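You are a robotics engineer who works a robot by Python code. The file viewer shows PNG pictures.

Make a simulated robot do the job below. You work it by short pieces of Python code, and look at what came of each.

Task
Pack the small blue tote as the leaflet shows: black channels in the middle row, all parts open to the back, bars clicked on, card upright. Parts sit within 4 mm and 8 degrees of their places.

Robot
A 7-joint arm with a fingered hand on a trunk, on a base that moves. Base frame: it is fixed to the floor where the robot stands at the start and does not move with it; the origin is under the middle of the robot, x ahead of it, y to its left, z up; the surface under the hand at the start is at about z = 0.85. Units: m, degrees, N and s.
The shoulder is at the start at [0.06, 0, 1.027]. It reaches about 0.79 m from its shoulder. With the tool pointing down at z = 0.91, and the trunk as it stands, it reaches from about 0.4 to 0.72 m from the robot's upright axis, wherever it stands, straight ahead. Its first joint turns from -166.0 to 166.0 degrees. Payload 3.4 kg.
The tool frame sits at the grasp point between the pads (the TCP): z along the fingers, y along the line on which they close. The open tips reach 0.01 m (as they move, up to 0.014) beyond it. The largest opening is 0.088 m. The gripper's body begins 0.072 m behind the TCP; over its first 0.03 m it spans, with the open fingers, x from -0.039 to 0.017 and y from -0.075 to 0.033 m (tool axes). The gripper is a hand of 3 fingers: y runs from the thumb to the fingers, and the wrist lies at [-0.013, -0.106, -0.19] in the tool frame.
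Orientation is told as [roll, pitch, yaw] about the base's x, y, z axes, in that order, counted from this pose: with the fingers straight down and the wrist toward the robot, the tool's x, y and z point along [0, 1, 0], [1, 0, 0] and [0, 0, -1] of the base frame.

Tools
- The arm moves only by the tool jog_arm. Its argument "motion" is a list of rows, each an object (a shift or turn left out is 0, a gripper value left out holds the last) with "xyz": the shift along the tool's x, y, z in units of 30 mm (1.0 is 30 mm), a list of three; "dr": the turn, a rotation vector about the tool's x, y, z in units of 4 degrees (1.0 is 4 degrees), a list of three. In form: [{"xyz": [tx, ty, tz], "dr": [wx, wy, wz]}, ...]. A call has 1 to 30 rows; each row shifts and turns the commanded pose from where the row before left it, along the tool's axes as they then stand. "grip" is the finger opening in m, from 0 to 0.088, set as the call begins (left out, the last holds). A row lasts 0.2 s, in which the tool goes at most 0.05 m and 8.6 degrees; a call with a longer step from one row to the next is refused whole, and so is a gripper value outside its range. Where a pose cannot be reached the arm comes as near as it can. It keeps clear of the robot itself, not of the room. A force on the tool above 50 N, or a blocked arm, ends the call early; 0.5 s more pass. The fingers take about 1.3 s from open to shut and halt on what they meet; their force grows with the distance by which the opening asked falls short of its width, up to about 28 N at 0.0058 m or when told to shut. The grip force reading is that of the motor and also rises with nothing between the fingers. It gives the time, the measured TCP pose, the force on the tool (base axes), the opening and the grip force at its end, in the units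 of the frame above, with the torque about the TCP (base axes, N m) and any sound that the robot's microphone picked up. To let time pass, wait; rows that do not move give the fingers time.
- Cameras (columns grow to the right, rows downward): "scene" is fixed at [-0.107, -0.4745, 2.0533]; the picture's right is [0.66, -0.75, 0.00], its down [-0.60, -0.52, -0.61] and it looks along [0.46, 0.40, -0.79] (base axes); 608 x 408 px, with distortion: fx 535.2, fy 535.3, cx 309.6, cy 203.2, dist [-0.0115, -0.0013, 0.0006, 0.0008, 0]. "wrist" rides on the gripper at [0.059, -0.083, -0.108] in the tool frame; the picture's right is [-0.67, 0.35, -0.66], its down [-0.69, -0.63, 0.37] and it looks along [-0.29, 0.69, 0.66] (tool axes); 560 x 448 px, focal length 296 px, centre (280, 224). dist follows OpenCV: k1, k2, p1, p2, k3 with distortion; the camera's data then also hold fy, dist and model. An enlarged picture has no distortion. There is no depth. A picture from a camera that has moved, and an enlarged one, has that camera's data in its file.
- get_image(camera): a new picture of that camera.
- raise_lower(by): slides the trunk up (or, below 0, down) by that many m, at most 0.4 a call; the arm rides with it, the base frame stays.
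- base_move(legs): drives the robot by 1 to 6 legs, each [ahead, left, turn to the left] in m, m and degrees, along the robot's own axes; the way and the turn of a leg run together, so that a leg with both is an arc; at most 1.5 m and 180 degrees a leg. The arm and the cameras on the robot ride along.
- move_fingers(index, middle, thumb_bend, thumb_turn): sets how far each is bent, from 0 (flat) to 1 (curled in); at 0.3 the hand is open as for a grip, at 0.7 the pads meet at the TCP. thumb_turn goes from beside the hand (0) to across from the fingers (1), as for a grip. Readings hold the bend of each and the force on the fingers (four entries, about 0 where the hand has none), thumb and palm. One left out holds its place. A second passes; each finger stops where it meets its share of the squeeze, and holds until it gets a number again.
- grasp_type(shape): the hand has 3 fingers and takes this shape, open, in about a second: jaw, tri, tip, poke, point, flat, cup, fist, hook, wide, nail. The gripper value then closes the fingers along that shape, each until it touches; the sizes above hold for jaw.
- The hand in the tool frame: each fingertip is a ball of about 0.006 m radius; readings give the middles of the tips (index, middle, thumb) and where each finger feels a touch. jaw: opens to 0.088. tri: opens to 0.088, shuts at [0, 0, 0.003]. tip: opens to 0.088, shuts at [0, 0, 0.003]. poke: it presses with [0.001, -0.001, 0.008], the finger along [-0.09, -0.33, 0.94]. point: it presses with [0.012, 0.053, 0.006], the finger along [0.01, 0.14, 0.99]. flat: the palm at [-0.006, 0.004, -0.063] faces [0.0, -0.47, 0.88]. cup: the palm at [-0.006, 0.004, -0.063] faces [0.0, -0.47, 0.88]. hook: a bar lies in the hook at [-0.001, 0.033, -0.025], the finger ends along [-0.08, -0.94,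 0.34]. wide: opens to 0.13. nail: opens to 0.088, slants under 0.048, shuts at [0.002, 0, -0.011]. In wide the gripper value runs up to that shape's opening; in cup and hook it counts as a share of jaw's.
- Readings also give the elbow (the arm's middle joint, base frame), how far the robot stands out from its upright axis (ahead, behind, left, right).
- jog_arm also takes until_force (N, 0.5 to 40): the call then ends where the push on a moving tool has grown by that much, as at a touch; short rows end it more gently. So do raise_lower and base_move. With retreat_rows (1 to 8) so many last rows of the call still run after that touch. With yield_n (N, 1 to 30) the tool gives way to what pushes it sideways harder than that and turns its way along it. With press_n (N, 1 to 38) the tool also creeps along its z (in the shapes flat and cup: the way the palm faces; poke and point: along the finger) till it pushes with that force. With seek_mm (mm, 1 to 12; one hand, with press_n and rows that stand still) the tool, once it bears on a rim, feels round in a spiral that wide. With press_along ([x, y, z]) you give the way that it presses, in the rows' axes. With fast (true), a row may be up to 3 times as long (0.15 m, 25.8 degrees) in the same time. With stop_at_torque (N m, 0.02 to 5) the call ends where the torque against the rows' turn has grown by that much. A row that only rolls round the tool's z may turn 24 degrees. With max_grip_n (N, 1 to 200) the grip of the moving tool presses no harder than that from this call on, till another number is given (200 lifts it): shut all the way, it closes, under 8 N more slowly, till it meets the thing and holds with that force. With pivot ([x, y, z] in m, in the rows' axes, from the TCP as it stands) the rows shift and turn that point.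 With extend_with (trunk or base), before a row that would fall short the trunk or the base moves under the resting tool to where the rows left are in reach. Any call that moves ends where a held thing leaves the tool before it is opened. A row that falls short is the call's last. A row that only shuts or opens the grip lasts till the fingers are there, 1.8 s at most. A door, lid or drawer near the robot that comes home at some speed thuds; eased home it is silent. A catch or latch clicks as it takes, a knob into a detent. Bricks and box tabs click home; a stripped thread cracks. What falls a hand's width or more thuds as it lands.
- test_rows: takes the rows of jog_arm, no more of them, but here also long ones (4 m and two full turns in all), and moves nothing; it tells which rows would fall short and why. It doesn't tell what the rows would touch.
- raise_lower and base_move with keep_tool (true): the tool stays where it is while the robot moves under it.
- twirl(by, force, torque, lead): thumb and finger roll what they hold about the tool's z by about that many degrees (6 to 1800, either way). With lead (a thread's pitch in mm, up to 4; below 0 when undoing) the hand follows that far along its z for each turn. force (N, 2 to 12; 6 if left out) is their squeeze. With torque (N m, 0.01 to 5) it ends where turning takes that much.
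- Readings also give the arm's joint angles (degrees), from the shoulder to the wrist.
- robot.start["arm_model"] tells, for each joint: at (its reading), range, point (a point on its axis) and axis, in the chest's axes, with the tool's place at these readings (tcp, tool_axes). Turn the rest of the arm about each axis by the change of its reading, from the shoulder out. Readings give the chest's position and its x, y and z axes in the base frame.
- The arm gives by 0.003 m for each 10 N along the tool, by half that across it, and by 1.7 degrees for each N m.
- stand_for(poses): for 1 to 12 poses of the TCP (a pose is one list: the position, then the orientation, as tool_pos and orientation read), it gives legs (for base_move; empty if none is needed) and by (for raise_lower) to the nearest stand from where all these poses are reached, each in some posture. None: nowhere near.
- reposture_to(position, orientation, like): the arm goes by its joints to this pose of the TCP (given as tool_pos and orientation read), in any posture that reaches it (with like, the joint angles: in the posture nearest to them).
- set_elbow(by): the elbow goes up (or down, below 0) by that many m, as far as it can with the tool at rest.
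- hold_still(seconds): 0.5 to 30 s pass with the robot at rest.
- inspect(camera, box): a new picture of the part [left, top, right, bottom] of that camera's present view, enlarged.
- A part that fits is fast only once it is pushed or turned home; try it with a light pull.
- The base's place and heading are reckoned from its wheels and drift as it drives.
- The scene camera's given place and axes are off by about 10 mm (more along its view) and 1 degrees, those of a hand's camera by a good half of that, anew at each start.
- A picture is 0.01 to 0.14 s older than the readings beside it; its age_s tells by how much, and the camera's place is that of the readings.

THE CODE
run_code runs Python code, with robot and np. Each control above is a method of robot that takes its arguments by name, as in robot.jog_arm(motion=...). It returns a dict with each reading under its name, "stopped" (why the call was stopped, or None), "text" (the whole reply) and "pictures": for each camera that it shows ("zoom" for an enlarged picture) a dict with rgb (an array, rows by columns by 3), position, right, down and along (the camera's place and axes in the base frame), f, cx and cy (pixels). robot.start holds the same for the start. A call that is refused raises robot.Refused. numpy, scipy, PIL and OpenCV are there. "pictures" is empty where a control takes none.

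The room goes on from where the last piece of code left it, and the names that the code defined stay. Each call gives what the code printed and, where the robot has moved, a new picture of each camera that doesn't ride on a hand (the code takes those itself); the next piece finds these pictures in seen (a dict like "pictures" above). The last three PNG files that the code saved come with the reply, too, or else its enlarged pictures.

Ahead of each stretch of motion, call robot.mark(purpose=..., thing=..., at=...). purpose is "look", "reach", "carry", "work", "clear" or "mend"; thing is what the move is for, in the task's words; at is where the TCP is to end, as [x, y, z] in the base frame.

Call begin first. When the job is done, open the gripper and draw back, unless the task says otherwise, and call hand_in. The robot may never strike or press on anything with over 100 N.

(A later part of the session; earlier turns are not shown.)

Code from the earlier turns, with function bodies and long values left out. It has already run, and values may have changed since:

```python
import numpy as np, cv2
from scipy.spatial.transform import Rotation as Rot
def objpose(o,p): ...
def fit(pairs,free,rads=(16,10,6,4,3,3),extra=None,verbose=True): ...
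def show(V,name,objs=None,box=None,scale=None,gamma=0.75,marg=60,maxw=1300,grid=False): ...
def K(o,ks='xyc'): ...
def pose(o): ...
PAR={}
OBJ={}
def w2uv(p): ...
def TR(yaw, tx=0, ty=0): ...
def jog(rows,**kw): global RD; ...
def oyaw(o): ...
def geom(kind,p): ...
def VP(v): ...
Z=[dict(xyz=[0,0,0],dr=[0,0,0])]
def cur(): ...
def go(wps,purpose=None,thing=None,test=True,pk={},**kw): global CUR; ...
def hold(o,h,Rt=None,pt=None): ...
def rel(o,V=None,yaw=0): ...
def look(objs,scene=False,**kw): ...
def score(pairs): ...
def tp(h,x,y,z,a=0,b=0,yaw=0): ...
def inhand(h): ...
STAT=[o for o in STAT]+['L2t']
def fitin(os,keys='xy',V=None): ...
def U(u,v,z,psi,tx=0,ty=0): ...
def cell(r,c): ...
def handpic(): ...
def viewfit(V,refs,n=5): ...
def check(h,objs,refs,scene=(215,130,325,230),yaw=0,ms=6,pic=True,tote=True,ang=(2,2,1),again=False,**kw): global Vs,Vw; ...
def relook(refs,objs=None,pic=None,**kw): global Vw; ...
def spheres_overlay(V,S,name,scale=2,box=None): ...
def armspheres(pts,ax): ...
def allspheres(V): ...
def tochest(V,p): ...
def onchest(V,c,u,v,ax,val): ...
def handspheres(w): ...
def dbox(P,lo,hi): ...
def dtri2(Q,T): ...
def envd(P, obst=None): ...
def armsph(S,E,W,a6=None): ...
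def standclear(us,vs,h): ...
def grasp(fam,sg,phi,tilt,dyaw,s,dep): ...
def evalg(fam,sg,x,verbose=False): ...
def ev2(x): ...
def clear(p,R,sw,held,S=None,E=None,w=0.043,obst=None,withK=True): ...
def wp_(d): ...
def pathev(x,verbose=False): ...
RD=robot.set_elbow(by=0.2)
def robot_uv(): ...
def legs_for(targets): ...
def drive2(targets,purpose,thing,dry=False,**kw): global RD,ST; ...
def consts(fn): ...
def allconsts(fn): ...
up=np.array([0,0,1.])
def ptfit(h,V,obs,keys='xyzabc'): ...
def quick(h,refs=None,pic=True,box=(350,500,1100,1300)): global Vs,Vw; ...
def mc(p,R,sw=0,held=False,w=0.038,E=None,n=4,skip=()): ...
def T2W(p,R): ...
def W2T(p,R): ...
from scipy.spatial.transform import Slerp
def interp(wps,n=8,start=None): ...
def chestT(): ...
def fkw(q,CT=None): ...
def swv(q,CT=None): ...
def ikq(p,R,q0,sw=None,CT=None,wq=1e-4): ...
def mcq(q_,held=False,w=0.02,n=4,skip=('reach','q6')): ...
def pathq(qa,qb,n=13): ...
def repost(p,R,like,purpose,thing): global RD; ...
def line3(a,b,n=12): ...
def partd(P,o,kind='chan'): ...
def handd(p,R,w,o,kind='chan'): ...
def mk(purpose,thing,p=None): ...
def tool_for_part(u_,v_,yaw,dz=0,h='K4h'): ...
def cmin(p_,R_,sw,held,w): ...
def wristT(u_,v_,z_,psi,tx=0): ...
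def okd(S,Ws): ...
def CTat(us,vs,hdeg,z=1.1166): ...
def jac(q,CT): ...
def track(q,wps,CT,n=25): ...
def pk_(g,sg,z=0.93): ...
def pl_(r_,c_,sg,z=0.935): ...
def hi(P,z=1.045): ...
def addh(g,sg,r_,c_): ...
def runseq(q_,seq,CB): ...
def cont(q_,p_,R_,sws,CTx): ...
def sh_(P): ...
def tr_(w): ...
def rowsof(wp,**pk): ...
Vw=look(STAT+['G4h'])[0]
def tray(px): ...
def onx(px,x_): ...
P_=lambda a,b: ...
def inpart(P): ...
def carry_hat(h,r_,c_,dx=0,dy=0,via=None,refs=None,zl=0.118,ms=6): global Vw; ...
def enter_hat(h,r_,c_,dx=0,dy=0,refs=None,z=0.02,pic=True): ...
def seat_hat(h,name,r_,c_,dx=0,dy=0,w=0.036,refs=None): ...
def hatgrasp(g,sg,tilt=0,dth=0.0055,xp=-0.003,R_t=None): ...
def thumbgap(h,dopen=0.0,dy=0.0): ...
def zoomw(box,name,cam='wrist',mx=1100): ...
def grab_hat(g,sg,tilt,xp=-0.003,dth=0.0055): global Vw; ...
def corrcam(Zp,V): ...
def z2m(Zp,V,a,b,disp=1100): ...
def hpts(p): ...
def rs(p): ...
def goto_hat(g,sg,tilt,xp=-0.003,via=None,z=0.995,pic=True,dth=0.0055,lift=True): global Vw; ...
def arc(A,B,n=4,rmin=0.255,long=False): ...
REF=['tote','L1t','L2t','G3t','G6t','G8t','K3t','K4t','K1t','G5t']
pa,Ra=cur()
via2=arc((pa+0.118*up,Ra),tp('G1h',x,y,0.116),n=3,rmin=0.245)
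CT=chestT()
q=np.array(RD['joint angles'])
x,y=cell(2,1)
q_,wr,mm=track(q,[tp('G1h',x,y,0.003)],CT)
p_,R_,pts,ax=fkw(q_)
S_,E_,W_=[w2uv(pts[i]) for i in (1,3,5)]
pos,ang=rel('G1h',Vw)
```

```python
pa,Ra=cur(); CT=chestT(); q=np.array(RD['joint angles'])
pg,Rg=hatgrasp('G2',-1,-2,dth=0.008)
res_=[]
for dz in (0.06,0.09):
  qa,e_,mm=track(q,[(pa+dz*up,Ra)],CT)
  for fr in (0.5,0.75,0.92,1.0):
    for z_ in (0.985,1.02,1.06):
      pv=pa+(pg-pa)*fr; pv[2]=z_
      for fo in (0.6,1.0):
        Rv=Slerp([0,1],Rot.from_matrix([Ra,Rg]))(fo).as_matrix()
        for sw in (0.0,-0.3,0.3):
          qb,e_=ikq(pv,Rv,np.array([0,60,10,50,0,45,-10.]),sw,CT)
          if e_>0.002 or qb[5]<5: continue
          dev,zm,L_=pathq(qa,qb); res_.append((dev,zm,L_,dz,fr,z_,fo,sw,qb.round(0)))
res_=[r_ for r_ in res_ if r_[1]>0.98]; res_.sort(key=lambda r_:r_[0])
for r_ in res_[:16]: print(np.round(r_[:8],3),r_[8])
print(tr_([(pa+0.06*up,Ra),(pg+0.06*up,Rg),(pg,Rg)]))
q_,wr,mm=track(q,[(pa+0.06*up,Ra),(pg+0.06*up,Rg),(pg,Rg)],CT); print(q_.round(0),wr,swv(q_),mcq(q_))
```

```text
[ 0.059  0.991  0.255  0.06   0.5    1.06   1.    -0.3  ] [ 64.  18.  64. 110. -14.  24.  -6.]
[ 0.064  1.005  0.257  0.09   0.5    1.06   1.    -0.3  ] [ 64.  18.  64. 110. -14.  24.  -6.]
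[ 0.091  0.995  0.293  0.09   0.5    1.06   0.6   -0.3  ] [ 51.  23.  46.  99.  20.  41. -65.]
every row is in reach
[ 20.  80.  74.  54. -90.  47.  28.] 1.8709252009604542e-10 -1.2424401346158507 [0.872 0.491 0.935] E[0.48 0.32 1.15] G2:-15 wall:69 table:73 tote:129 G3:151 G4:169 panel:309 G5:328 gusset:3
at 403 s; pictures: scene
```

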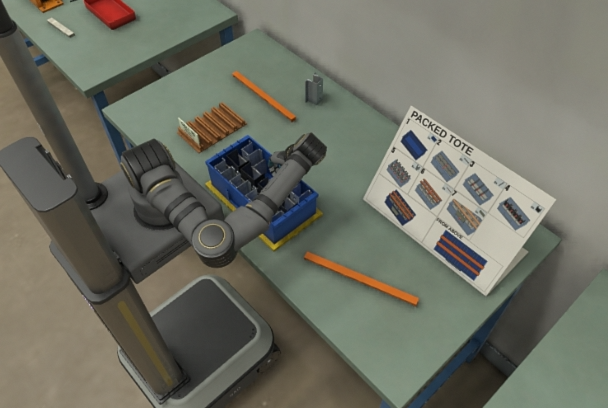

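```python
go([(pa+0.075*up,Ra)],'clear','grey bracket',pk=dict(v=0.025,acc=0.006,vend=0.006))
qa=np.array(RD['joint angles'])
pv=pa+(pg-pa)*0.55; pv[2]=1.06
qb,e_=ikq(pv,Rg,np.array([64,18,64,110,-14,24,-6.]),-0.3); print(qb.round(0),e_,pathq(qa,qb))
print([mcq(qa+(qb-qa)*t_,n=1,w=0.025,skip=('reach','q6','G3','G4')) for t_ in np.linspace(0,1,6)])
assert pathq(qa,qb)[1]>0.985
repost(pv,Rg,qb,'reach','grey bracket')
goto_hat('G2',-1,-2,dth=0.008,lift=False,z=1.0)
```

```text
stopped None t 404.4 world [ 551.5  190.6 1014.2] ori [-1.21  0.12 81.99] F [0.5, -0.2, 0.3] T [-0.02, -0.02, 0.01] w 0.0363 0.0 ff [0.0, 0.1, 0.0, 0.1, 0.0, 0.1] q [96.9, 93.5, 106.6, 109.4, -52.3, 94.5, -69.6] chest 1.1186 {}
  rows 7 miss [ 0.35  0.28 -0.51] [-0.04 -0.07  0.03]
[ 52.  20.  55. 106. -17.  24.  -2.] 1.512272615708556e-07 (np.float64(0.07816974993723048), np.float64(0.9757938888077105), np.float64(0.2926878149730632))
['[0.524 0.255 1.014] E[0.23 0.12 1.11] tote:49 table:151 ', '[0.552 0.312 1.   ] E[0.28 0.13 1.17] tote:35 table:135 ', '[0.578 0.352 0.985] E[0.31 0.15 1.23] tote:29 table:117 ', '[0.611 0.374 0.98 ] E[0.33 0.2  1.28] tote:44 table:109 ', '[0.659 0.382 0.999] E[0.34 0.25 1.32] tote:89 table:131 ', '[0.715 0.386 1.06 ] E[0.32 0.31 1.36] tote:164 G2:169 ta']
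Traceback (most recent call last):
  File "code189", line 6, in <module>
    assert pathq(qa,qb)[1]>0.985
           ^^^^^^^^^^^^^^^^^^^^^
AssertionError
at 404 s; pictures: scene
```

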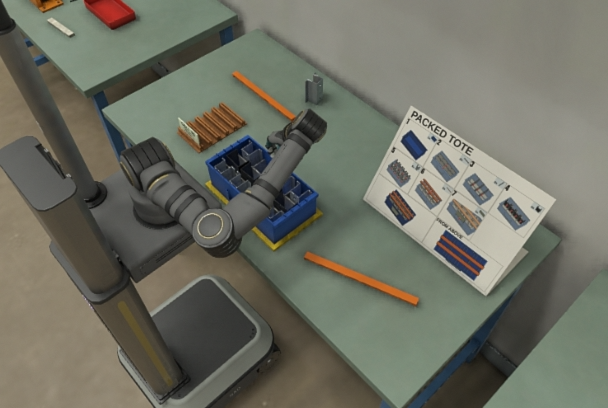

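```python
best=None
for fr in (0.45,0.5,0.55):
  for z_ in (1.06,1.08):
    for sw in (-0.3,-0.45):
        pv=pa+(pg-pa)*fr; pv[2]=z_
        qb,e_=ikq(pv,Rg,np.array([64,18,64,110,-14,24,-6.]),sw); d_=pathq(qa,qb)
        if e_<0.002 and qb[5]>10 and d_[1]>0.995 and (best is None or d_[2]-0.3*fr+0.1*abs(sw)<best[0]): best=(d_[2]-0.3*fr+0.1*abs(sw),pv.copy(),qb,d_,fr,sw)
print(best)
repost(best[1],Rg,best[2],'reach','grey bracket')
goto_hat('G2',-1,-2,dth=0.008,lift=False,z=1.0)
```

```text
(np.float64(0.11358680419191616), array([0.7199, 0.2757, 1.06  ]), array([ 79.6364,  24.4115,  80.9105, 114.4004, -30.892 ,  25.2554,   5.5602]), (np.float64(0.023936033843297372), np.float64(1.0099204212822217), np.float64(0.20358680419191616)), 0.45, -0.45)
stopped None t 406.9 world [ 719.4  276.9 1061.8] ori [ 0.03 -1.61  3.62] F [0.9, 0.1, -0.5] T [-0.03, 0.01, 0.01] w 0.0366 0.0 ff [0.0, 0.0, 0.0, 0.0, 0.0, 0.0] q [79.5, 23.9, 80.5, 113.8, -28.9, 25.9, 4.0] chest 1.1186 {}
every row is in reach
stopped None t 410.5 world [926.8 380.6 978.7] ori [-0.1  -2.38  4.49] F [0.1, 0.0, -0.5] T [-0.02, 0.01, -0.01] w 0.0366 0.1 ff [0.1, 0.0, 0.1, 0.1, 0.0, 0.0] q [11.3, 62.3, 41.1, 53.2, -48.7, 36.8, 17.8] chest 1.1201 {}
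  rows 11 miss [0.59 0.55 3.24] [-0.07 -0.38  0.52]
[924.92 382.92   0.     0.     0.    93.96] [925.13 382.57   0.     0.     0.    94.11] (np.float64(101.80407123905877), 177) sw -0.62
at 411 s; pictures: scene, a1.png
```

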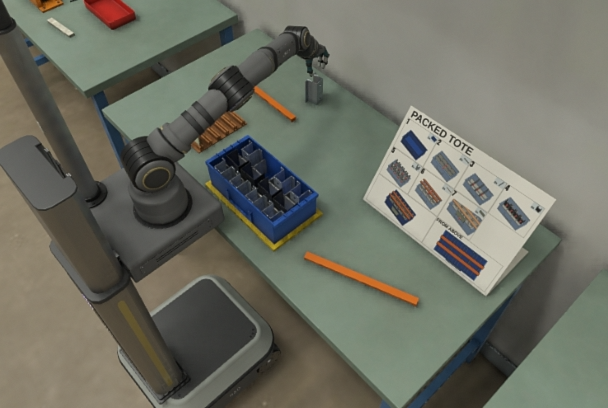

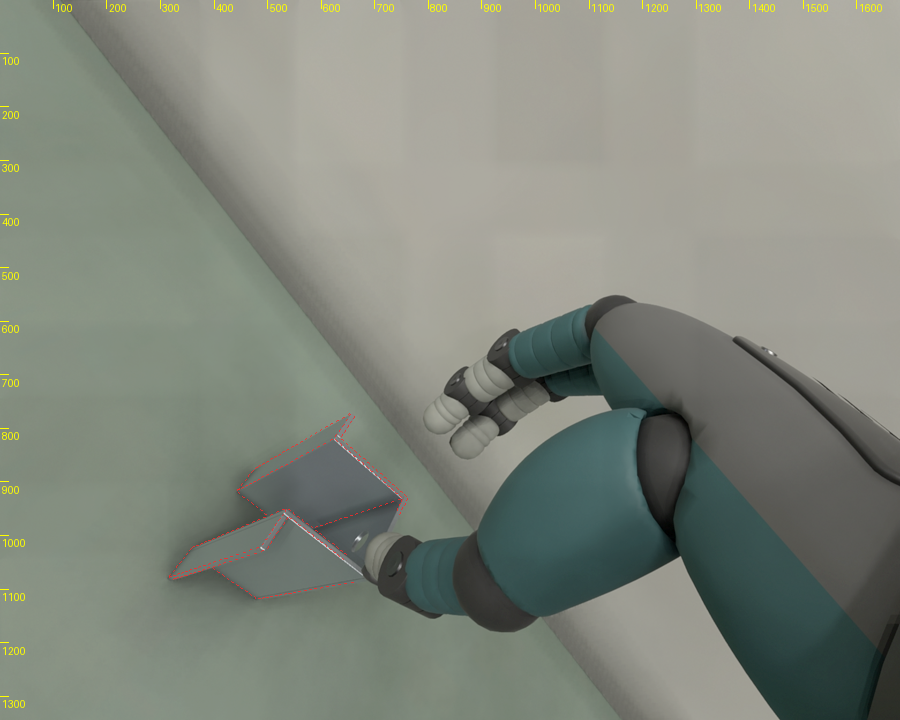

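```python
REF=['tote','L1t','L2t','G1t','G5t','K4t','K1t','G3t','K3t']
grab_hat('G2',-1,-2,dth=0.008)
pa,Ra=cur(); x,y=cell(2,2); pt,Rt=tp('G2h',x,y,0.118)
pm=pa+(pt-pa)*0.45; pm[2]=pt[2]
carry_hat('G2h',2,2,zl=0.05,via=[(pm,Slerp([0,1],Rot.from_matrix([Ra,Rt]))(0.45).as_matrix())],dy=0.0003)
```

```text
stopped None t 412.9 world [926.7 379.8 934.3] ori [ 0.24 -2.09  3.85] F [0.6, 0.5, 1.2] T [-0.02, 0.01, -0.03] w 0.0482 0.2 ff [0.0, 0.0, 0.0, 0.1, 0.0, 0.0] q [11.2, 66.4, 40.1, 54.2, -52.6, 32.7, 21.4] chest 1.1185 {}
  rows 9 miss [ 0.31  0.19 -1.16] [ 0.25 -0.07 -0.25]
stopped None t 414.4 world [926.7 380.  934. ] ori [ 0.23 -2.08  3.87] F [-0.4, 0.0, -0.7] T [0.01, 0.01, 0.02] w 0.0302 15.9 ff [8.9, 4.3, 0.0, 0.0, 13.4, 0.0] q [11.2, 66.4, 40.1, 54.2, -52.6, 32.7, 21.4] chest 1.1185 {'mean force': [-0.08, 0.09, 0.06], 'touch': [[0.0048, 0.0161, 0.0023], [-0.0091, 0.0162, 0.0023], [-0.0001, -0.018, 0.0015]]}
msfit G2h [(132, 190), (134, 191), (107, 210), (108, 180), (132, 190), (132, 190)]
(array([ 1.37, -3.49, 83.87]), array([  1.82,   1.08, -90.09]))
[0.8722 0.4927 0.85  ] [93.9669  0.2379 -0.2328]
every row is in reach
stopped None t 419.4 world [ 560.2  253.6 1039.1] ori [  0.14  -1.81 -97.02] F [1.3, -0.4, -2.1] T [0.01, 0.02, -0.02] w 0.0278 16.3 ff [9.8, 4.5, 0.0, 0.1, 14.4, 0.0] q [9.7, -4.2, 19.1, 130.3, -40.5, 67.3, 120.6] chest 1.1196 {'touch': [[0.005, 0.0165, 0.0027], [-0.01, 0.0157, 0.0031], [-0.0001, -0.0178, 0.0022]]}
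  rows 20 miss [ 0.1  -3.06  0.95] [0.06 0.32 0.16]
corr [-0.6, 0.3, -0.2, -0.9, -1.5, 0.6] scores [('tote', 125, 166), ('L1t', 2, 3), ('L2t', 21, 40), ('G2h', 136, 186)] scene [52, 62]
in tote [ 48.08  32.53 104.71] [0.21 0.87 0.24]
(array([ 0.96, -4.32, 83.89]), array([  2.5 ,   0.77, -90.14])) target 49.0 34.2 sw 0.03
at 419 s; pictures: scene, a2.png, a1.png
```

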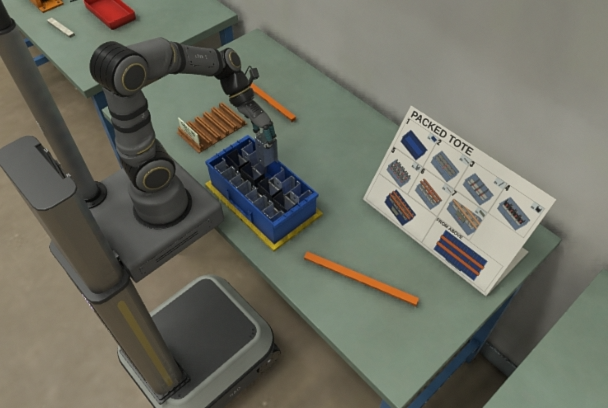

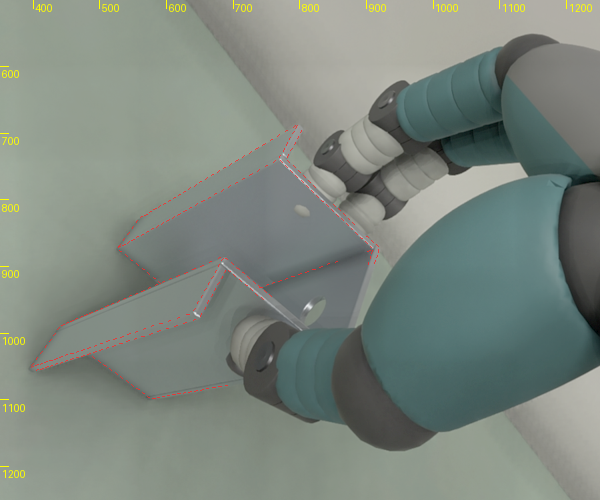

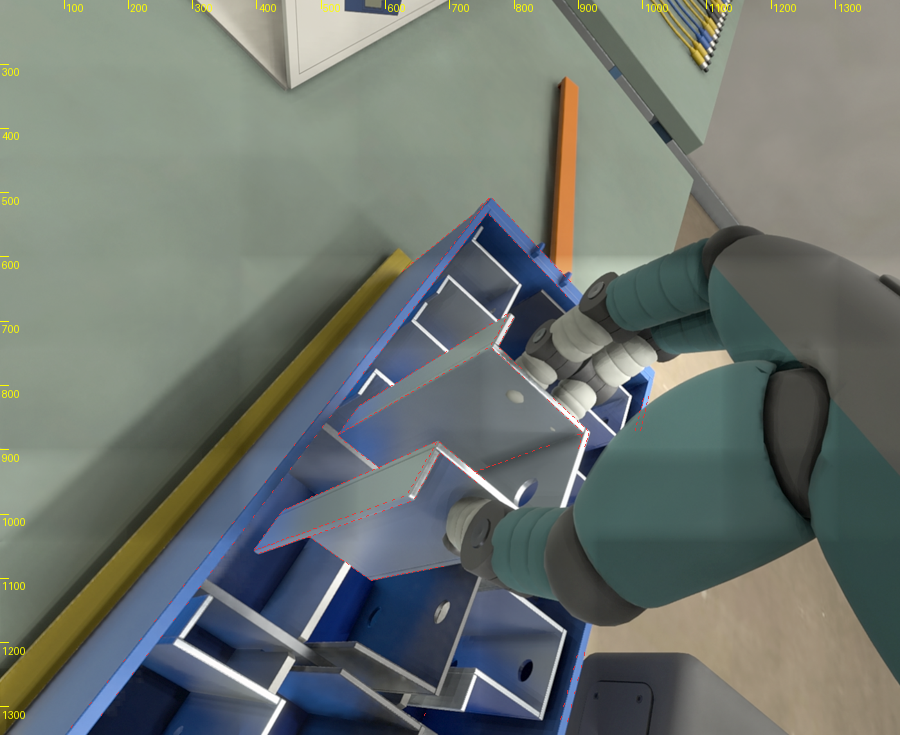

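```python
enter_hat('G2h',2,2,dx=-0.0003,dy=0.0,pic=False)
pos,ang=rel('G2h',Vw)
if RD['stopped'] is None and pos[2]<23 and seat_hat('G2h','G2t',2,2,dy=0.0003,w=0.037):
    relook(REF,pic=None); fitin(['G2t'],'xyc')
show(Vw,'a1.png',box=(100,300,1300,1344),maxw=900)
```

```text
stopped None t 423.6 world [561.  256.6 951. ] ori [  1.3   -2.2  -97.54] F [-0.7, -0.1, -2.1] T [0.0, 0.0, 0.01] w 0.0278 16.6 ff [9.8, 4.6, 0.1, 0.0, 14.4, 0.1] q [7.9, 10.2, 19.1, 135.0, -52.0, 57.6, 140.4] chest 1.1196 {'touch': [[0.0048, 0.0161, 0.0023], [-0.0092, 0.016, 0.0023], [0.0, -0.018, 0.0023]]}
  rows 18 miss [ 1.81  0.62 -3.17] [-0.17 -0.18 -0.28]
corr [-0.3, -0.1, 0.7, 0.1, -0.2, -0.5] scores [('tote', 108, 156), ('L1t', 0, 0), ('L2t', 22, 25), ('G2h', 51, 91)] scene [21, 32]
in tote [49.19 33.9  17.03] [-0.36  0.46 -0.34]
(array([-0.26, -3.62, 84.35]), array([  2.84,   0.06, -90.12])) target 49.0 34.2
stopped stopped in row 5: the force on the tool changed by as much as was asked; the commanded pose now lies on the row's line, as far along as the tool got t 425.5 world [559.2 256.9 939.6] ori [  1.67  -1.75 -97.01] F [0.2, -1.1, -2.0] T [0.01, -0.02, 0.0] w 0.0278 15.8 ff [10.1, 4.6, 0.0, 0.1, 14.6, 0.0] q [7.6, 11.8, 18.6, 135.9, -54.1, 55.6, 143.0] chest 1.1196 {'touch': [[0.0053, 0.0161, 0.0033], [-0.0106, 0.0166, 0.0028], [0.0, -0.0179, 0.0025]], 'stopped in row 5': "the force on the tool changed by as much as was asked; the commanded pose now lies on the row's line, as far along as the tool got"}
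  rows 5 miss [-0.58  0.36  2.98] [0.09 0.1  0.23]
corr [-0.1, -0.2, 0.5, -0.9, -1.0, 0.4] scores [('tote', 112, 154), ('L1t', 0, 0), ('L2t', 5, 22), ('G2h', 47, 81)] scene [15, 24]
in tote [46.9  35.37  5.65] [ 0.41  0.76 -0.34]
stopped None t 426.5 world [559.2 257.  941.6] ori [  1.72  -1.81 -97.08] F [-0.5, 0.2, 0.1] T [0.01, 0.0, -0.01] w 0.0367 0.0 ff [0.1, 0.0, 0.0, 0.0, 0.0, 0.0] q [7.6, 11.5, 18.7, 135.8, -53.7, 55.8, 142.6] chest 1.1197 {'mean force': [-0.04, 0.03, -0.68]}
corr [0.2, 0.1, 0.4, 0.0, -0.9, 1.5] [('tote', 114, 157), ('L1t', 0, 0), ('L2t', 3, 18), ('G1t', 25, 35), ('G5t', 40, 51), ('K4t', 2, 13), ('K1t', 25, 43), ('G3t', 0, 0), ('K3t', 4, 6)]
G2t [46.91 35.6   5.3 ] [ 0.   -0.   -0.71]
at 427 s; pictures: scene, a1.png
```

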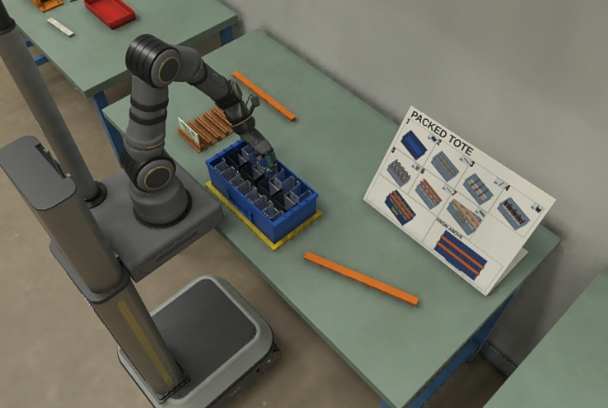

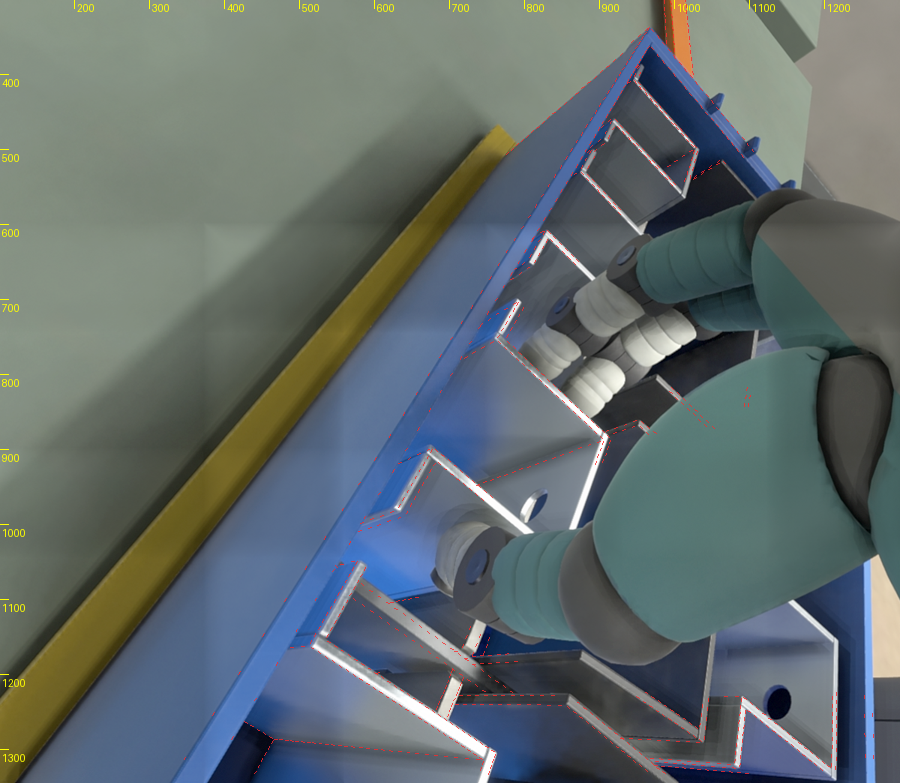

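```python
pa,Ra=cur()
def bargrasp(o,dz=0.0035,tilt=0):
    Ro,to=objpose(o,PAR); Rg=TR(oyaw(o),tilt); return to+Ro@np.array([0,0,dz])-Rg@np.array([0,-0.0012,0.003]),Rg
print(pose('BB'),pose('BA'),objpose('BB',PAR)[1],[ (np.min(e,axis=(0,1)),np.max(e,axis=(0,1))) for e in [np.array(geom('bar',PAR)[0])]] if False else '')
g_=geom(OBJ['BB']['kind'],PAR); print(type(g_),[np.shape(a) for a in g_] if isinstance(g_,tuple) else len(g_))
pB,RB=bargrasp('BB')
look1=U(0.51,0.20,1.04,-50)
w_=[(pa+0.03*up,Ra),(pa+0.07*up,Ra),look1]
rest=[U(0.50,0.04,1.0,-5),(pB+0.04*up,RB),(pB,RB),(pB+0.13*up,RB)]
print(tr_(w_+rest))
go(w_,'reach','bar',pk=dict(v=0.035,w=7.5,acc=0.012,rnd=0.025,vend=0.006))
relook(['tote','L1t','L2t','C1t','C2t','C3t'],pic=1300)
fitin(['K3t','K4t','K1t','K2t','G8t','G3t','G6t','G7t','G5t','G1t','G2t','G4t'],'xyc')
```

```text
[ 479.4  -136.54    9.11    0.      0.     13.98] [822.97 522.53   9.4    0.     0.    -7.14] [ 0.4794 -0.1365  0.8593] 
<class 'tuple'> [(12, 2, 3), (1, 6)]
every row is in reach
stopped None t 429.4 world [ 529.8  136.5 1040. ] ori [  0.13   0.09 -57.04] F [-0.3, -0.1, 1.0] T [-0.02, -0.02, 0.0] w 0.037 0.1 ff [0.0, 0.0, 0.0, 0.0, 0.1, 0.0] q [14.7, -18.0, -12.7, 142.1, -41.8, 26.3, 55.9] chest 1.1196 {}
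  rows 11 miss [-0.89  0.76 -0.  ] [ 0.14 -0.06  0.03]
corr [0.4, -0.4, -0.2, -0.7, -1.4, -0.5] [('tote', 102, 137), ('L1t', 4, 11), ('L2t', 81, 121), ('C1t', 0, 0), ('C2t', 24, 43), ('C3t', 36, 44)]
K3t [  -0.58 -102.05    5.3 ] [-0.    0.    2.46]
K4t [  1.75 -36.81   5.3 ] [-0.    0.    1.17]
K1t [ 1.08 35.81  5.3 ] [-0.    0.    2.87]
K2t [  0.93 101.43   5.3 ] [ 0.   -0.   -2.19]
G8t [ -47.83 -103.57    5.3 ] [-0.    0.    0.72]
G3t [-48.52 -34.58   5.3 ] [-0.    0.    0.14]
G6t [-48.34  34.23   5.3 ] [-0.    0.    0.42]
G7t [-48.31 102.84   5.3 ] [ 0.   -0.   -0.05]
G5t [  49.81 -102.24    5.3 ] [ 0.   -0.    1.97]
G1t [ 50.03 -34.69   5.3 ] [-0.    0.    0.36]
G2t [47.29 35.44  5.3 ] [ 0.   -0.   -0.69]
G4t [ 48.64 103.42   5.3 ] [ 0.  -0.   0.4]
at 429 s; pictures: scene, a1.png
```

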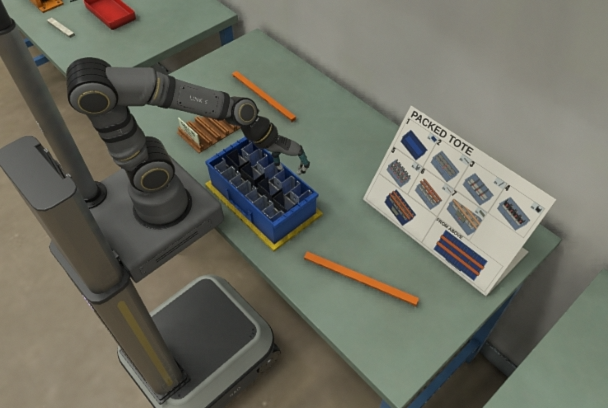

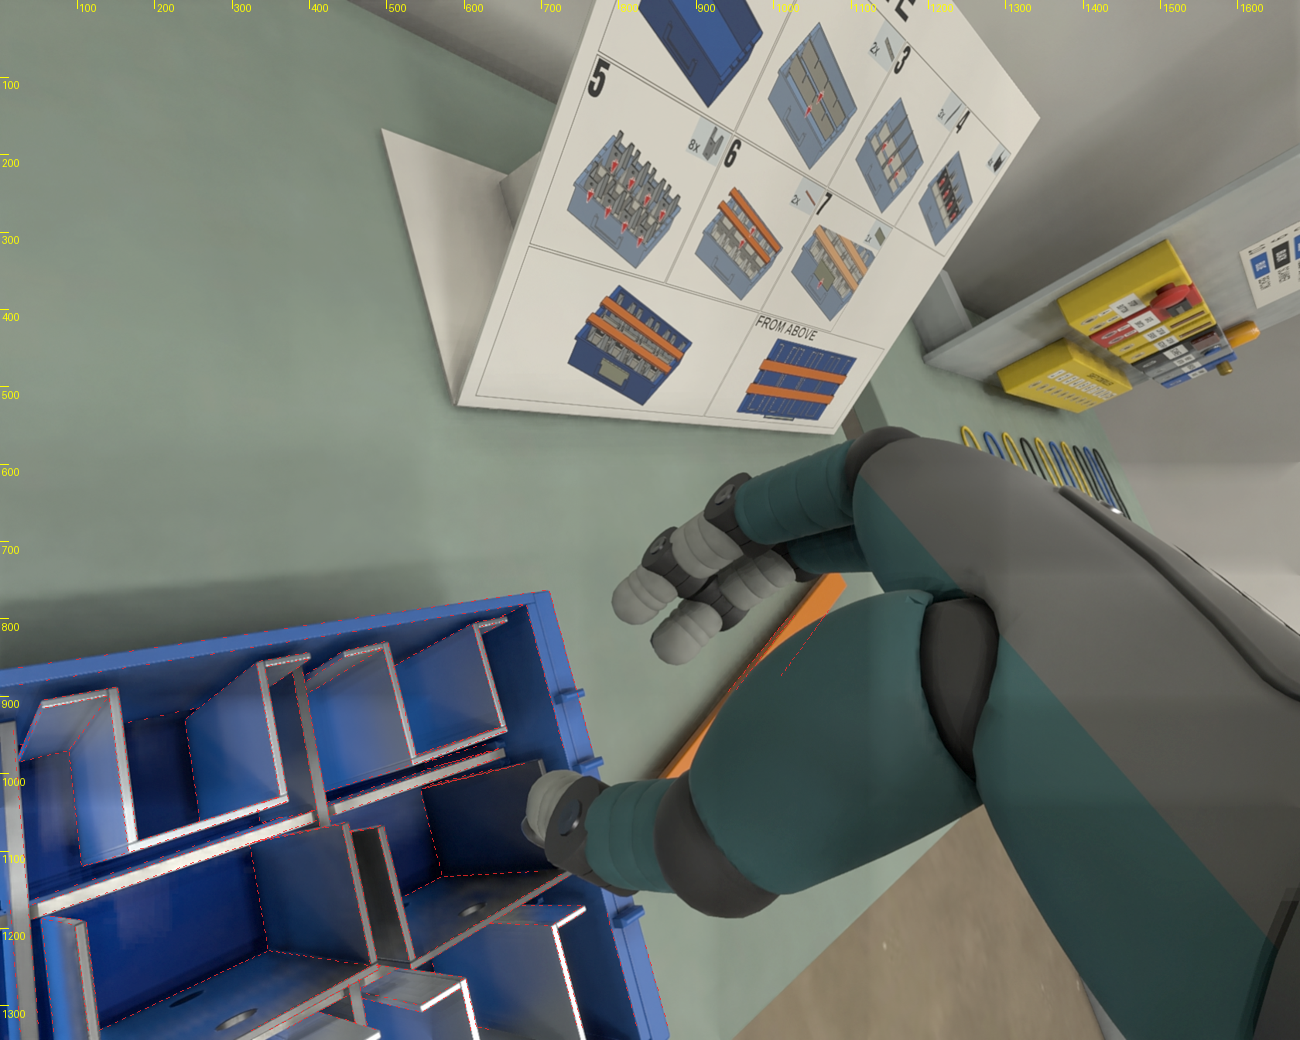

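```python
go([U(0.50,0.04,1.0,-5),(pB+0.07*up,RB),(pB+0.035*up,RB)],'reach','bar',pk=dict(v=0.04,w=7.5,acc=0.012,rnd=0.03,vend=0.004))
Vw=look(STAT)[0]; print(pose('BB'),score([(Vw,'BB')]),'sw',swv(np.array(RD['joint angles'])))
viewfit(Vw,['tote','G8t','G5t']); print([round(PAR[k]*1000,1) for k in VP(Vw['id'])])
show(Vw,'a1.png',box=(0,0,1680,1344),maxw=1300)
```

```text
stopped None t 433.2 world [ 480.5 -137.1  899.8] ori [-0.03  0.36 13.84] F [-0.9, 0.8, -0.4] T [0.0, -0.01, 0.01] w 0.037 0.1 ff [0.0, 0.1, 0.0, 0.0, 0.0, 0.0] q [-80.8, -77.9, -117.5, 56.9, -26.2, 65.3, -82.4] chest 1.1184 {}
  rows 15 miss [-0.05 -0.9  -1.06] [-0.11  0.34 -0.14]
[ 479.4  -136.54    9.11    0.      0.     13.98] (np.float64(8.196854391944212), 111) sw -1.0523606572633484
[0.0, 0.0, 0.0, 0.0, 0.0, 0.0]
at 433 s; pictures: scene, a1.png
```

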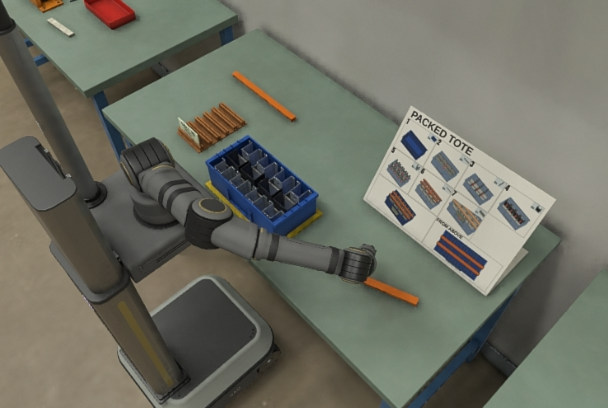

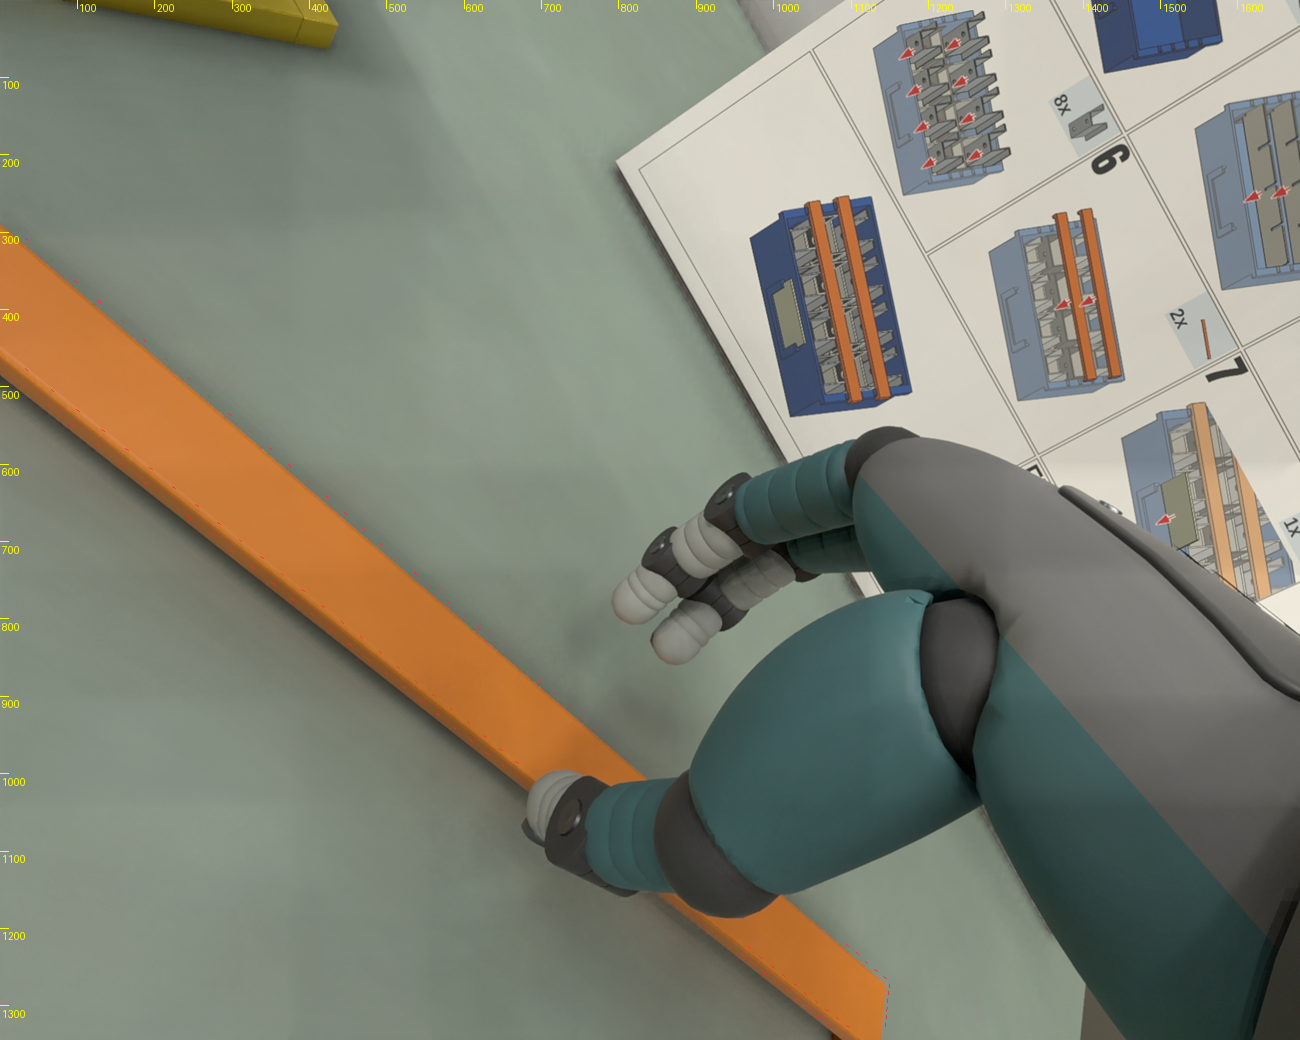

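```python
oldBB={k:PAR[k] for k in K('BB','xyzc')}
fit([(Vw,'BB')],K('BB','xyzc'),rads=(12,8,5,3,3),verbose=False); print(pose('BB'),score([(Vw,'BB')]))
show(Vw,'a1.png',objs=['BB'],box=(800,1000,1300,1344),maxw=1000)
show(Vw,'a2.png',objs=['BB'],box=(0,250,700,900),maxw=1000)
zoomw((290,240,430,320),'a3.png',cam='scene');
```

```text
[ 479.14 -137.19    7.49    0.      0.     13.95] (np.float64(100.13280369595661), 111)
at 433 s; pictures: a1.png, a2.png, a3.png
```

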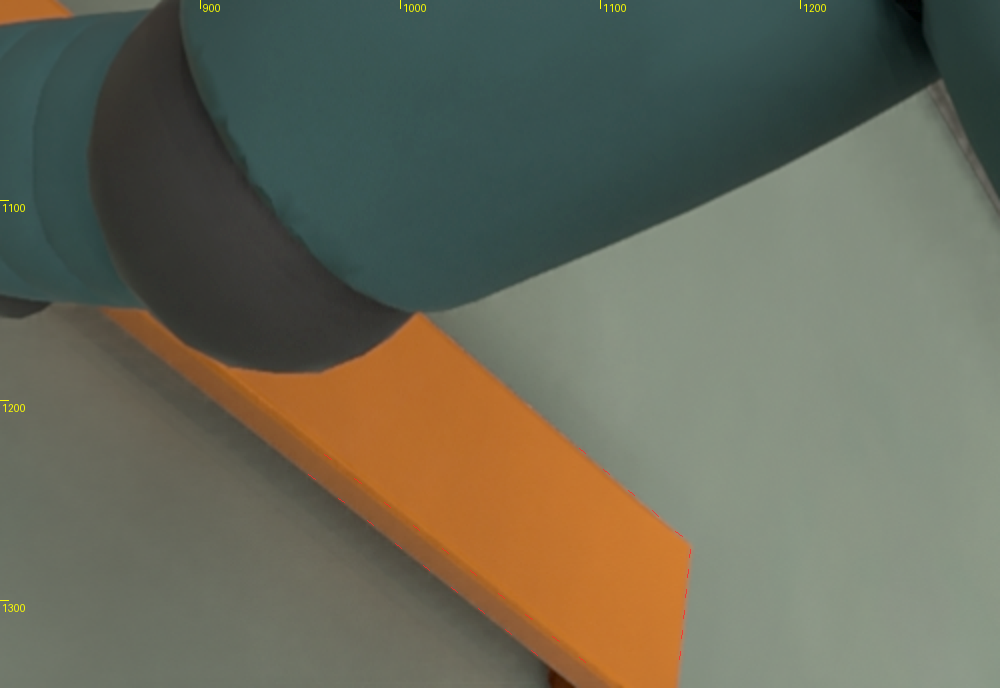

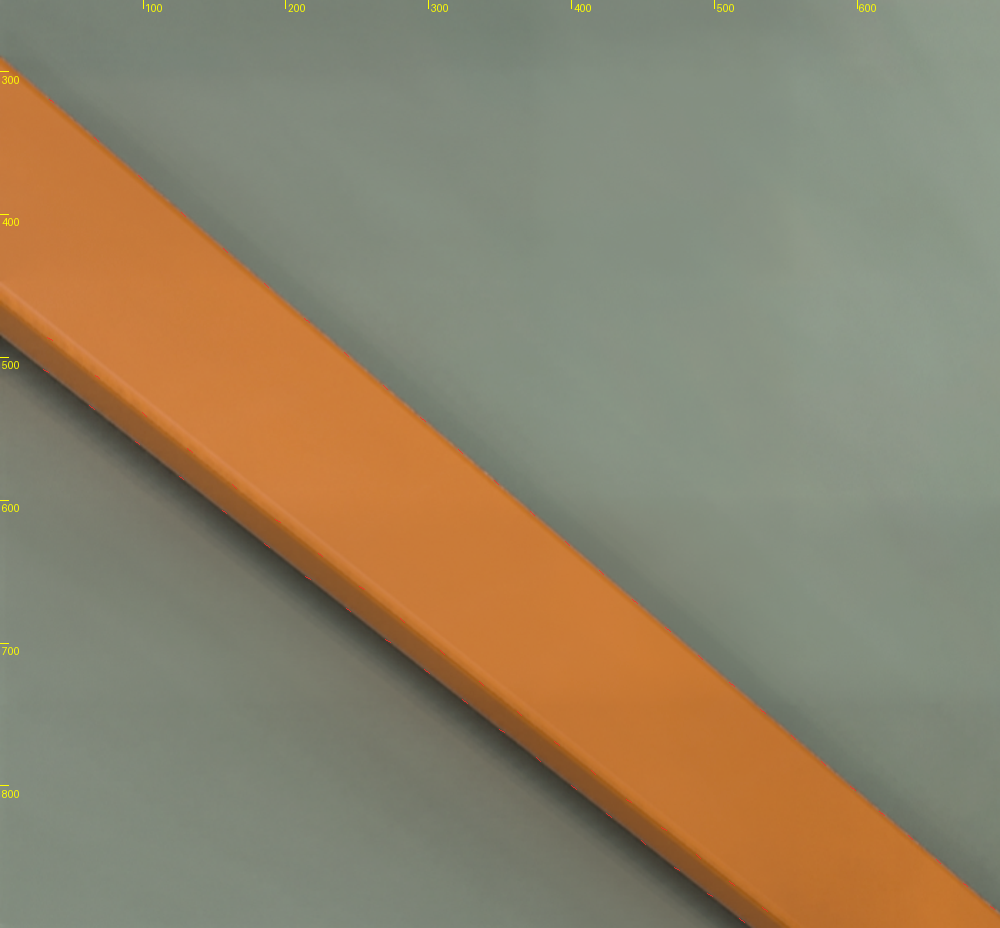

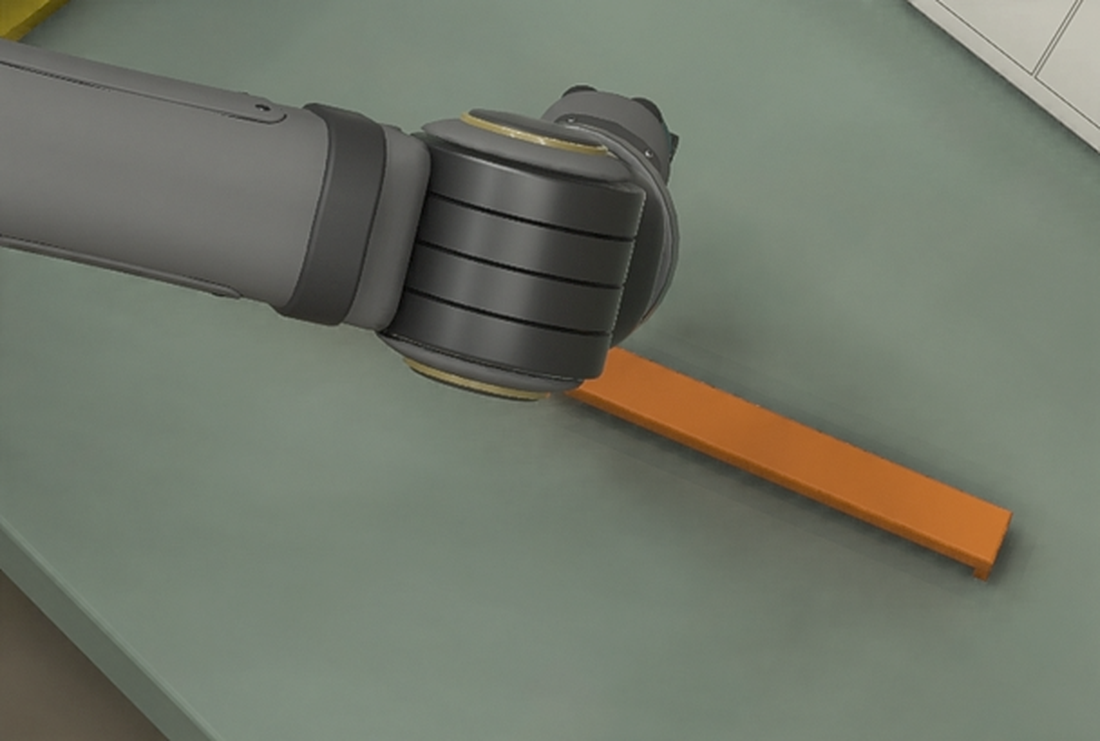

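```python
PAR['BB.z']=0.0083
fit([(Vw,'BB')],K('BB','xyc'),rads=(6,4,3,3),verbose=False); print(pose('BB'))
pB,RB=bargrasp('BB',dz=0.0033)
pB=pB+RB@np.array([0.001,0,0])
print(tr_([(pB,RB),(pB+0.14*up,RB)]))
go([(pB+0.015*up,RB),(pB,RB)],'reach','bar',pk=dict(v=0.01,w=2,acc=0.004,rnd=0.004,vend=0.002))
Vw=look(STAT)[0]
hold('BB','BBh'); fit([(Vw,'BBh')],K('BBh','xyzc'),rads=(10,6,4,3,3),verbose=False); print(inhand('BBh'),score([(Vw,'BBh')]),RD['fingertips'])
show(Vw,'a1.png',objs=['BBh'],box=(0,200,1400,1344),maxw=1100)
```

```text
[ 478.49 -136.13    8.3     0.      0.     13.96]
every row is in reach
stopped None t 435.2 world [ 480.5 -133.9  865.3] ori [ 0.2  -0.14 13.78] F [0.5, -0.2, 0.2] T [-0.01, 0.01, 0.03] w 0.037 0.1 ff [0.0, 0.0, 0.1, 0.1, 0.0, 0.0] q [-80.8, -81.8, -118.4, 56.9, -27.3, 62.5, -84.3] chest 1.1184 {}
  rows 7 miss [1.09 0.93 0.45] [ 0.22 -0.09 -0.19]
(array([-1.04,  1.12, 11.36]), array([ 0.14, -0.19, -0.12])) (np.float64(37.76363818661611), 38) [[0.0055, 0.0253, 0.0031], [-0.0104, 0.0235, 0.0025], [-0.0004, -0.0262, 0.0019]]
at 435 s; pictures: scene, a1.png
```

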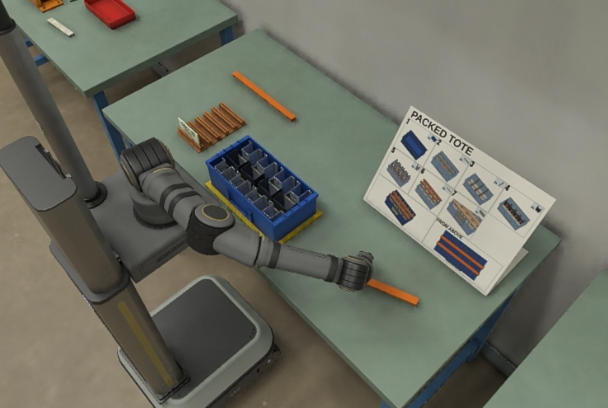

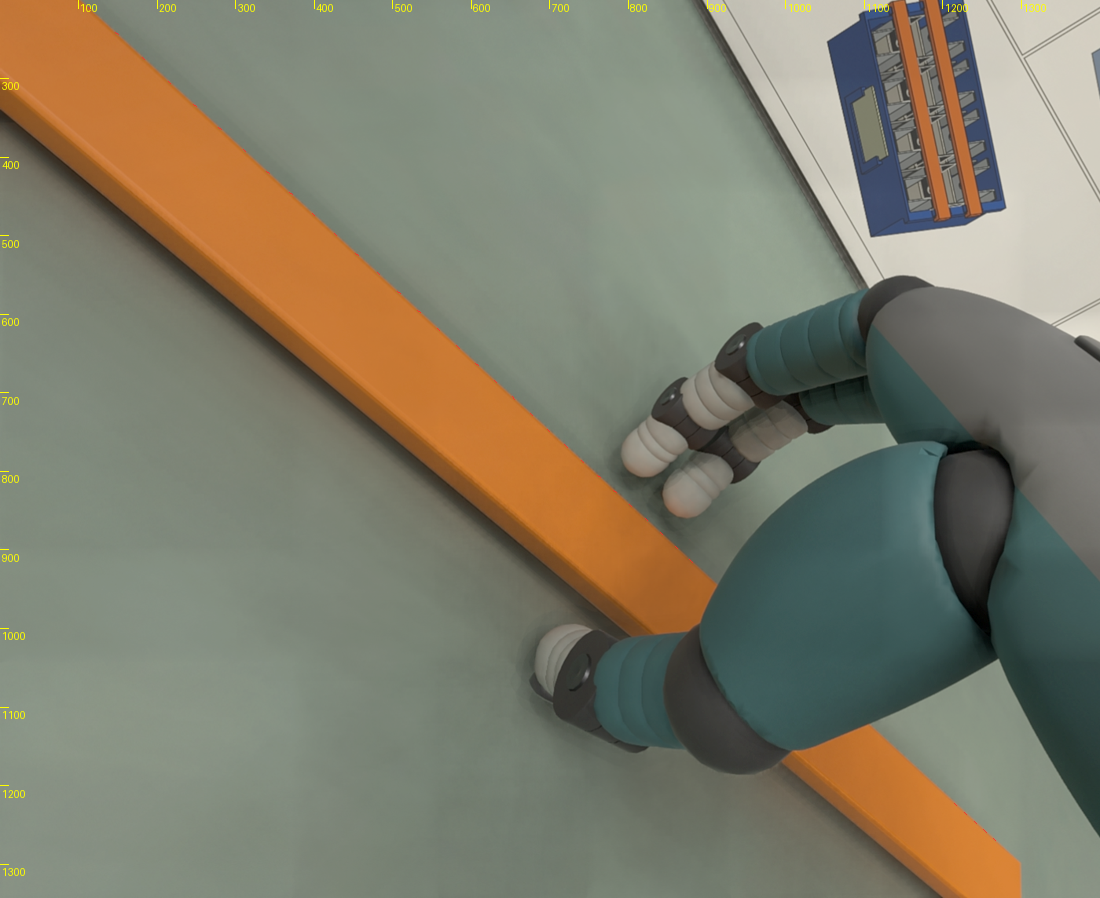

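```python
STAT.remove('BB')
Vw=look(STAT+['BBh'])[0]
hold('BB','BBh'); print(inhand('BBh'))
fit([(Vw,'BBh')],K('BBh','xyzc'),rads=(10,6,4,3,3),verbose=False); print(inhand('BBh'),score([(Vw,'BBh')]))
show(Vw,'a1.png',objs=['BBh'],box=(500,600,1400,1344),maxw=1100)
```

```text
(array([-1.03, -1.21,  6.29]), array([ 0.14, -0.19, -0.19]))
(array([-1.03, -2.35,  6.61]), array([ 0.14, -0.19, -0.15])) (np.float64(91.34455072297935), 102)
at 435 s; pictures: a1.png
```

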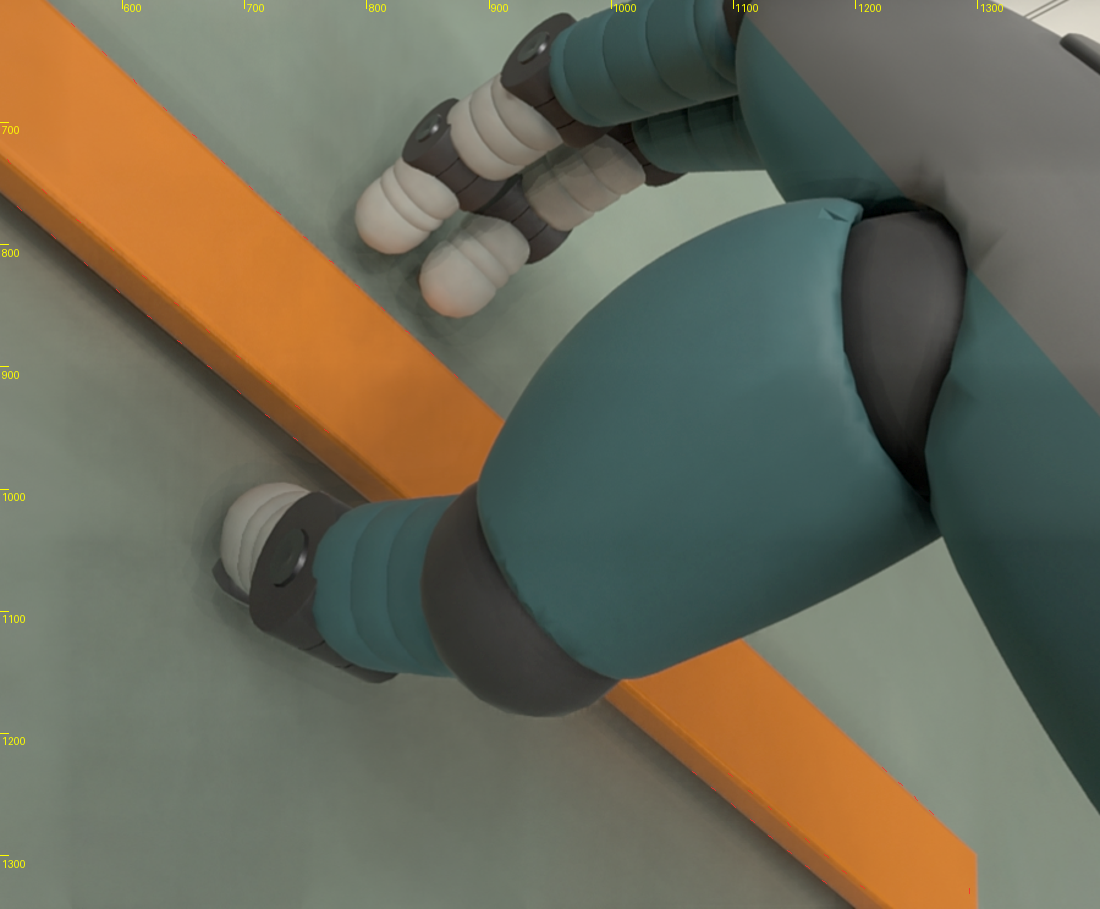

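```python
mk('reach','bar')
jog(Z,grip=0.0,max_grip_n=18)
pa,Ra=cur()
# where to stand for both bars and the card
for us,vs,zs in [(0.12,0.51,1.115),(0.12,0.51,1.03),(0.13,0.52,1.03),(0.14,0.52,1.0),(0.11,0.53,1.115),(0.12,0.55,1.05)]:
    S=np.array([us,vs,zs]); d=lambda *a:round(float(np.linalg.norm(wristT(*a)-S)),3)
    print((us,vs,zs),'BA',d(0.752,0.62,0.866,0),d(0.752,0.62,0.99,0),'bars',d(0.4525,0.29,0.956,0),d(0.5015,0.29,0.956,0),'ends',d(0.4525,0.43,0.96,0),d(0.5015,0.15,0.96,0),'card',d(0.462,0.619,0.91,0,-6),d(0.462,0.619,1.0,0,-6),d(0.399,0.29,0.957,0,-6))
```

```text
stopped None t 437.0 world [ 480.6 -133.9  865.2] ori [ 0.19 -0.14 13.77] F [0.0, 0.5, 0.3] T [0.0, -0.02, -0.01] w 0.0136 18.4 ff [10.9, 6.1, 0.0, 0.1, 17.1, 0.0] q [-80.8, -81.8, -118.4, 56.9, -27.3, 62.5, -84.3] chest 1.1184 {'mean force': [-0.17, 0.02, 0.13], 'touch': [[0.0057, 0.0093, 0.0025], [-0.008, 0.0092, 0.0029], [0.0003, -0.0102, 0.0025]]}
(0.12, 0.51, 1.115) BA 0.538 0.539 bars 0.326 0.362 ends 0.247 0.465 card 0.239 0.245 0.28
(0.12, 0.51, 1.03) BA 0.536 0.556 bars 0.345 0.379 ends 0.272 0.479 card 0.244 0.279 0.298
(0.13, 0.52, 1.03) BA 0.524 0.544 bars 0.345 0.378 ends 0.268 0.481 card 0.231 0.268 0.301
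(0.14, 0.52, 1.0) BA 0.517 0.544 bars 0.35 0.381 ends 0.275 0.484 card 0.232 0.279 0.308
(0.11, 0.53, 1.115) BA 0.545 0.545 bars 0.347 0.382 ends 0.264 0.487 card 0.241 0.247 0.302
(0.12, 0.55, 1.05) BA 0.529 0.545 bars 0.367 0.399 ends 0.281 0.506 card 0.227 0.258 0.324
at 437 s; pictures: scene
```

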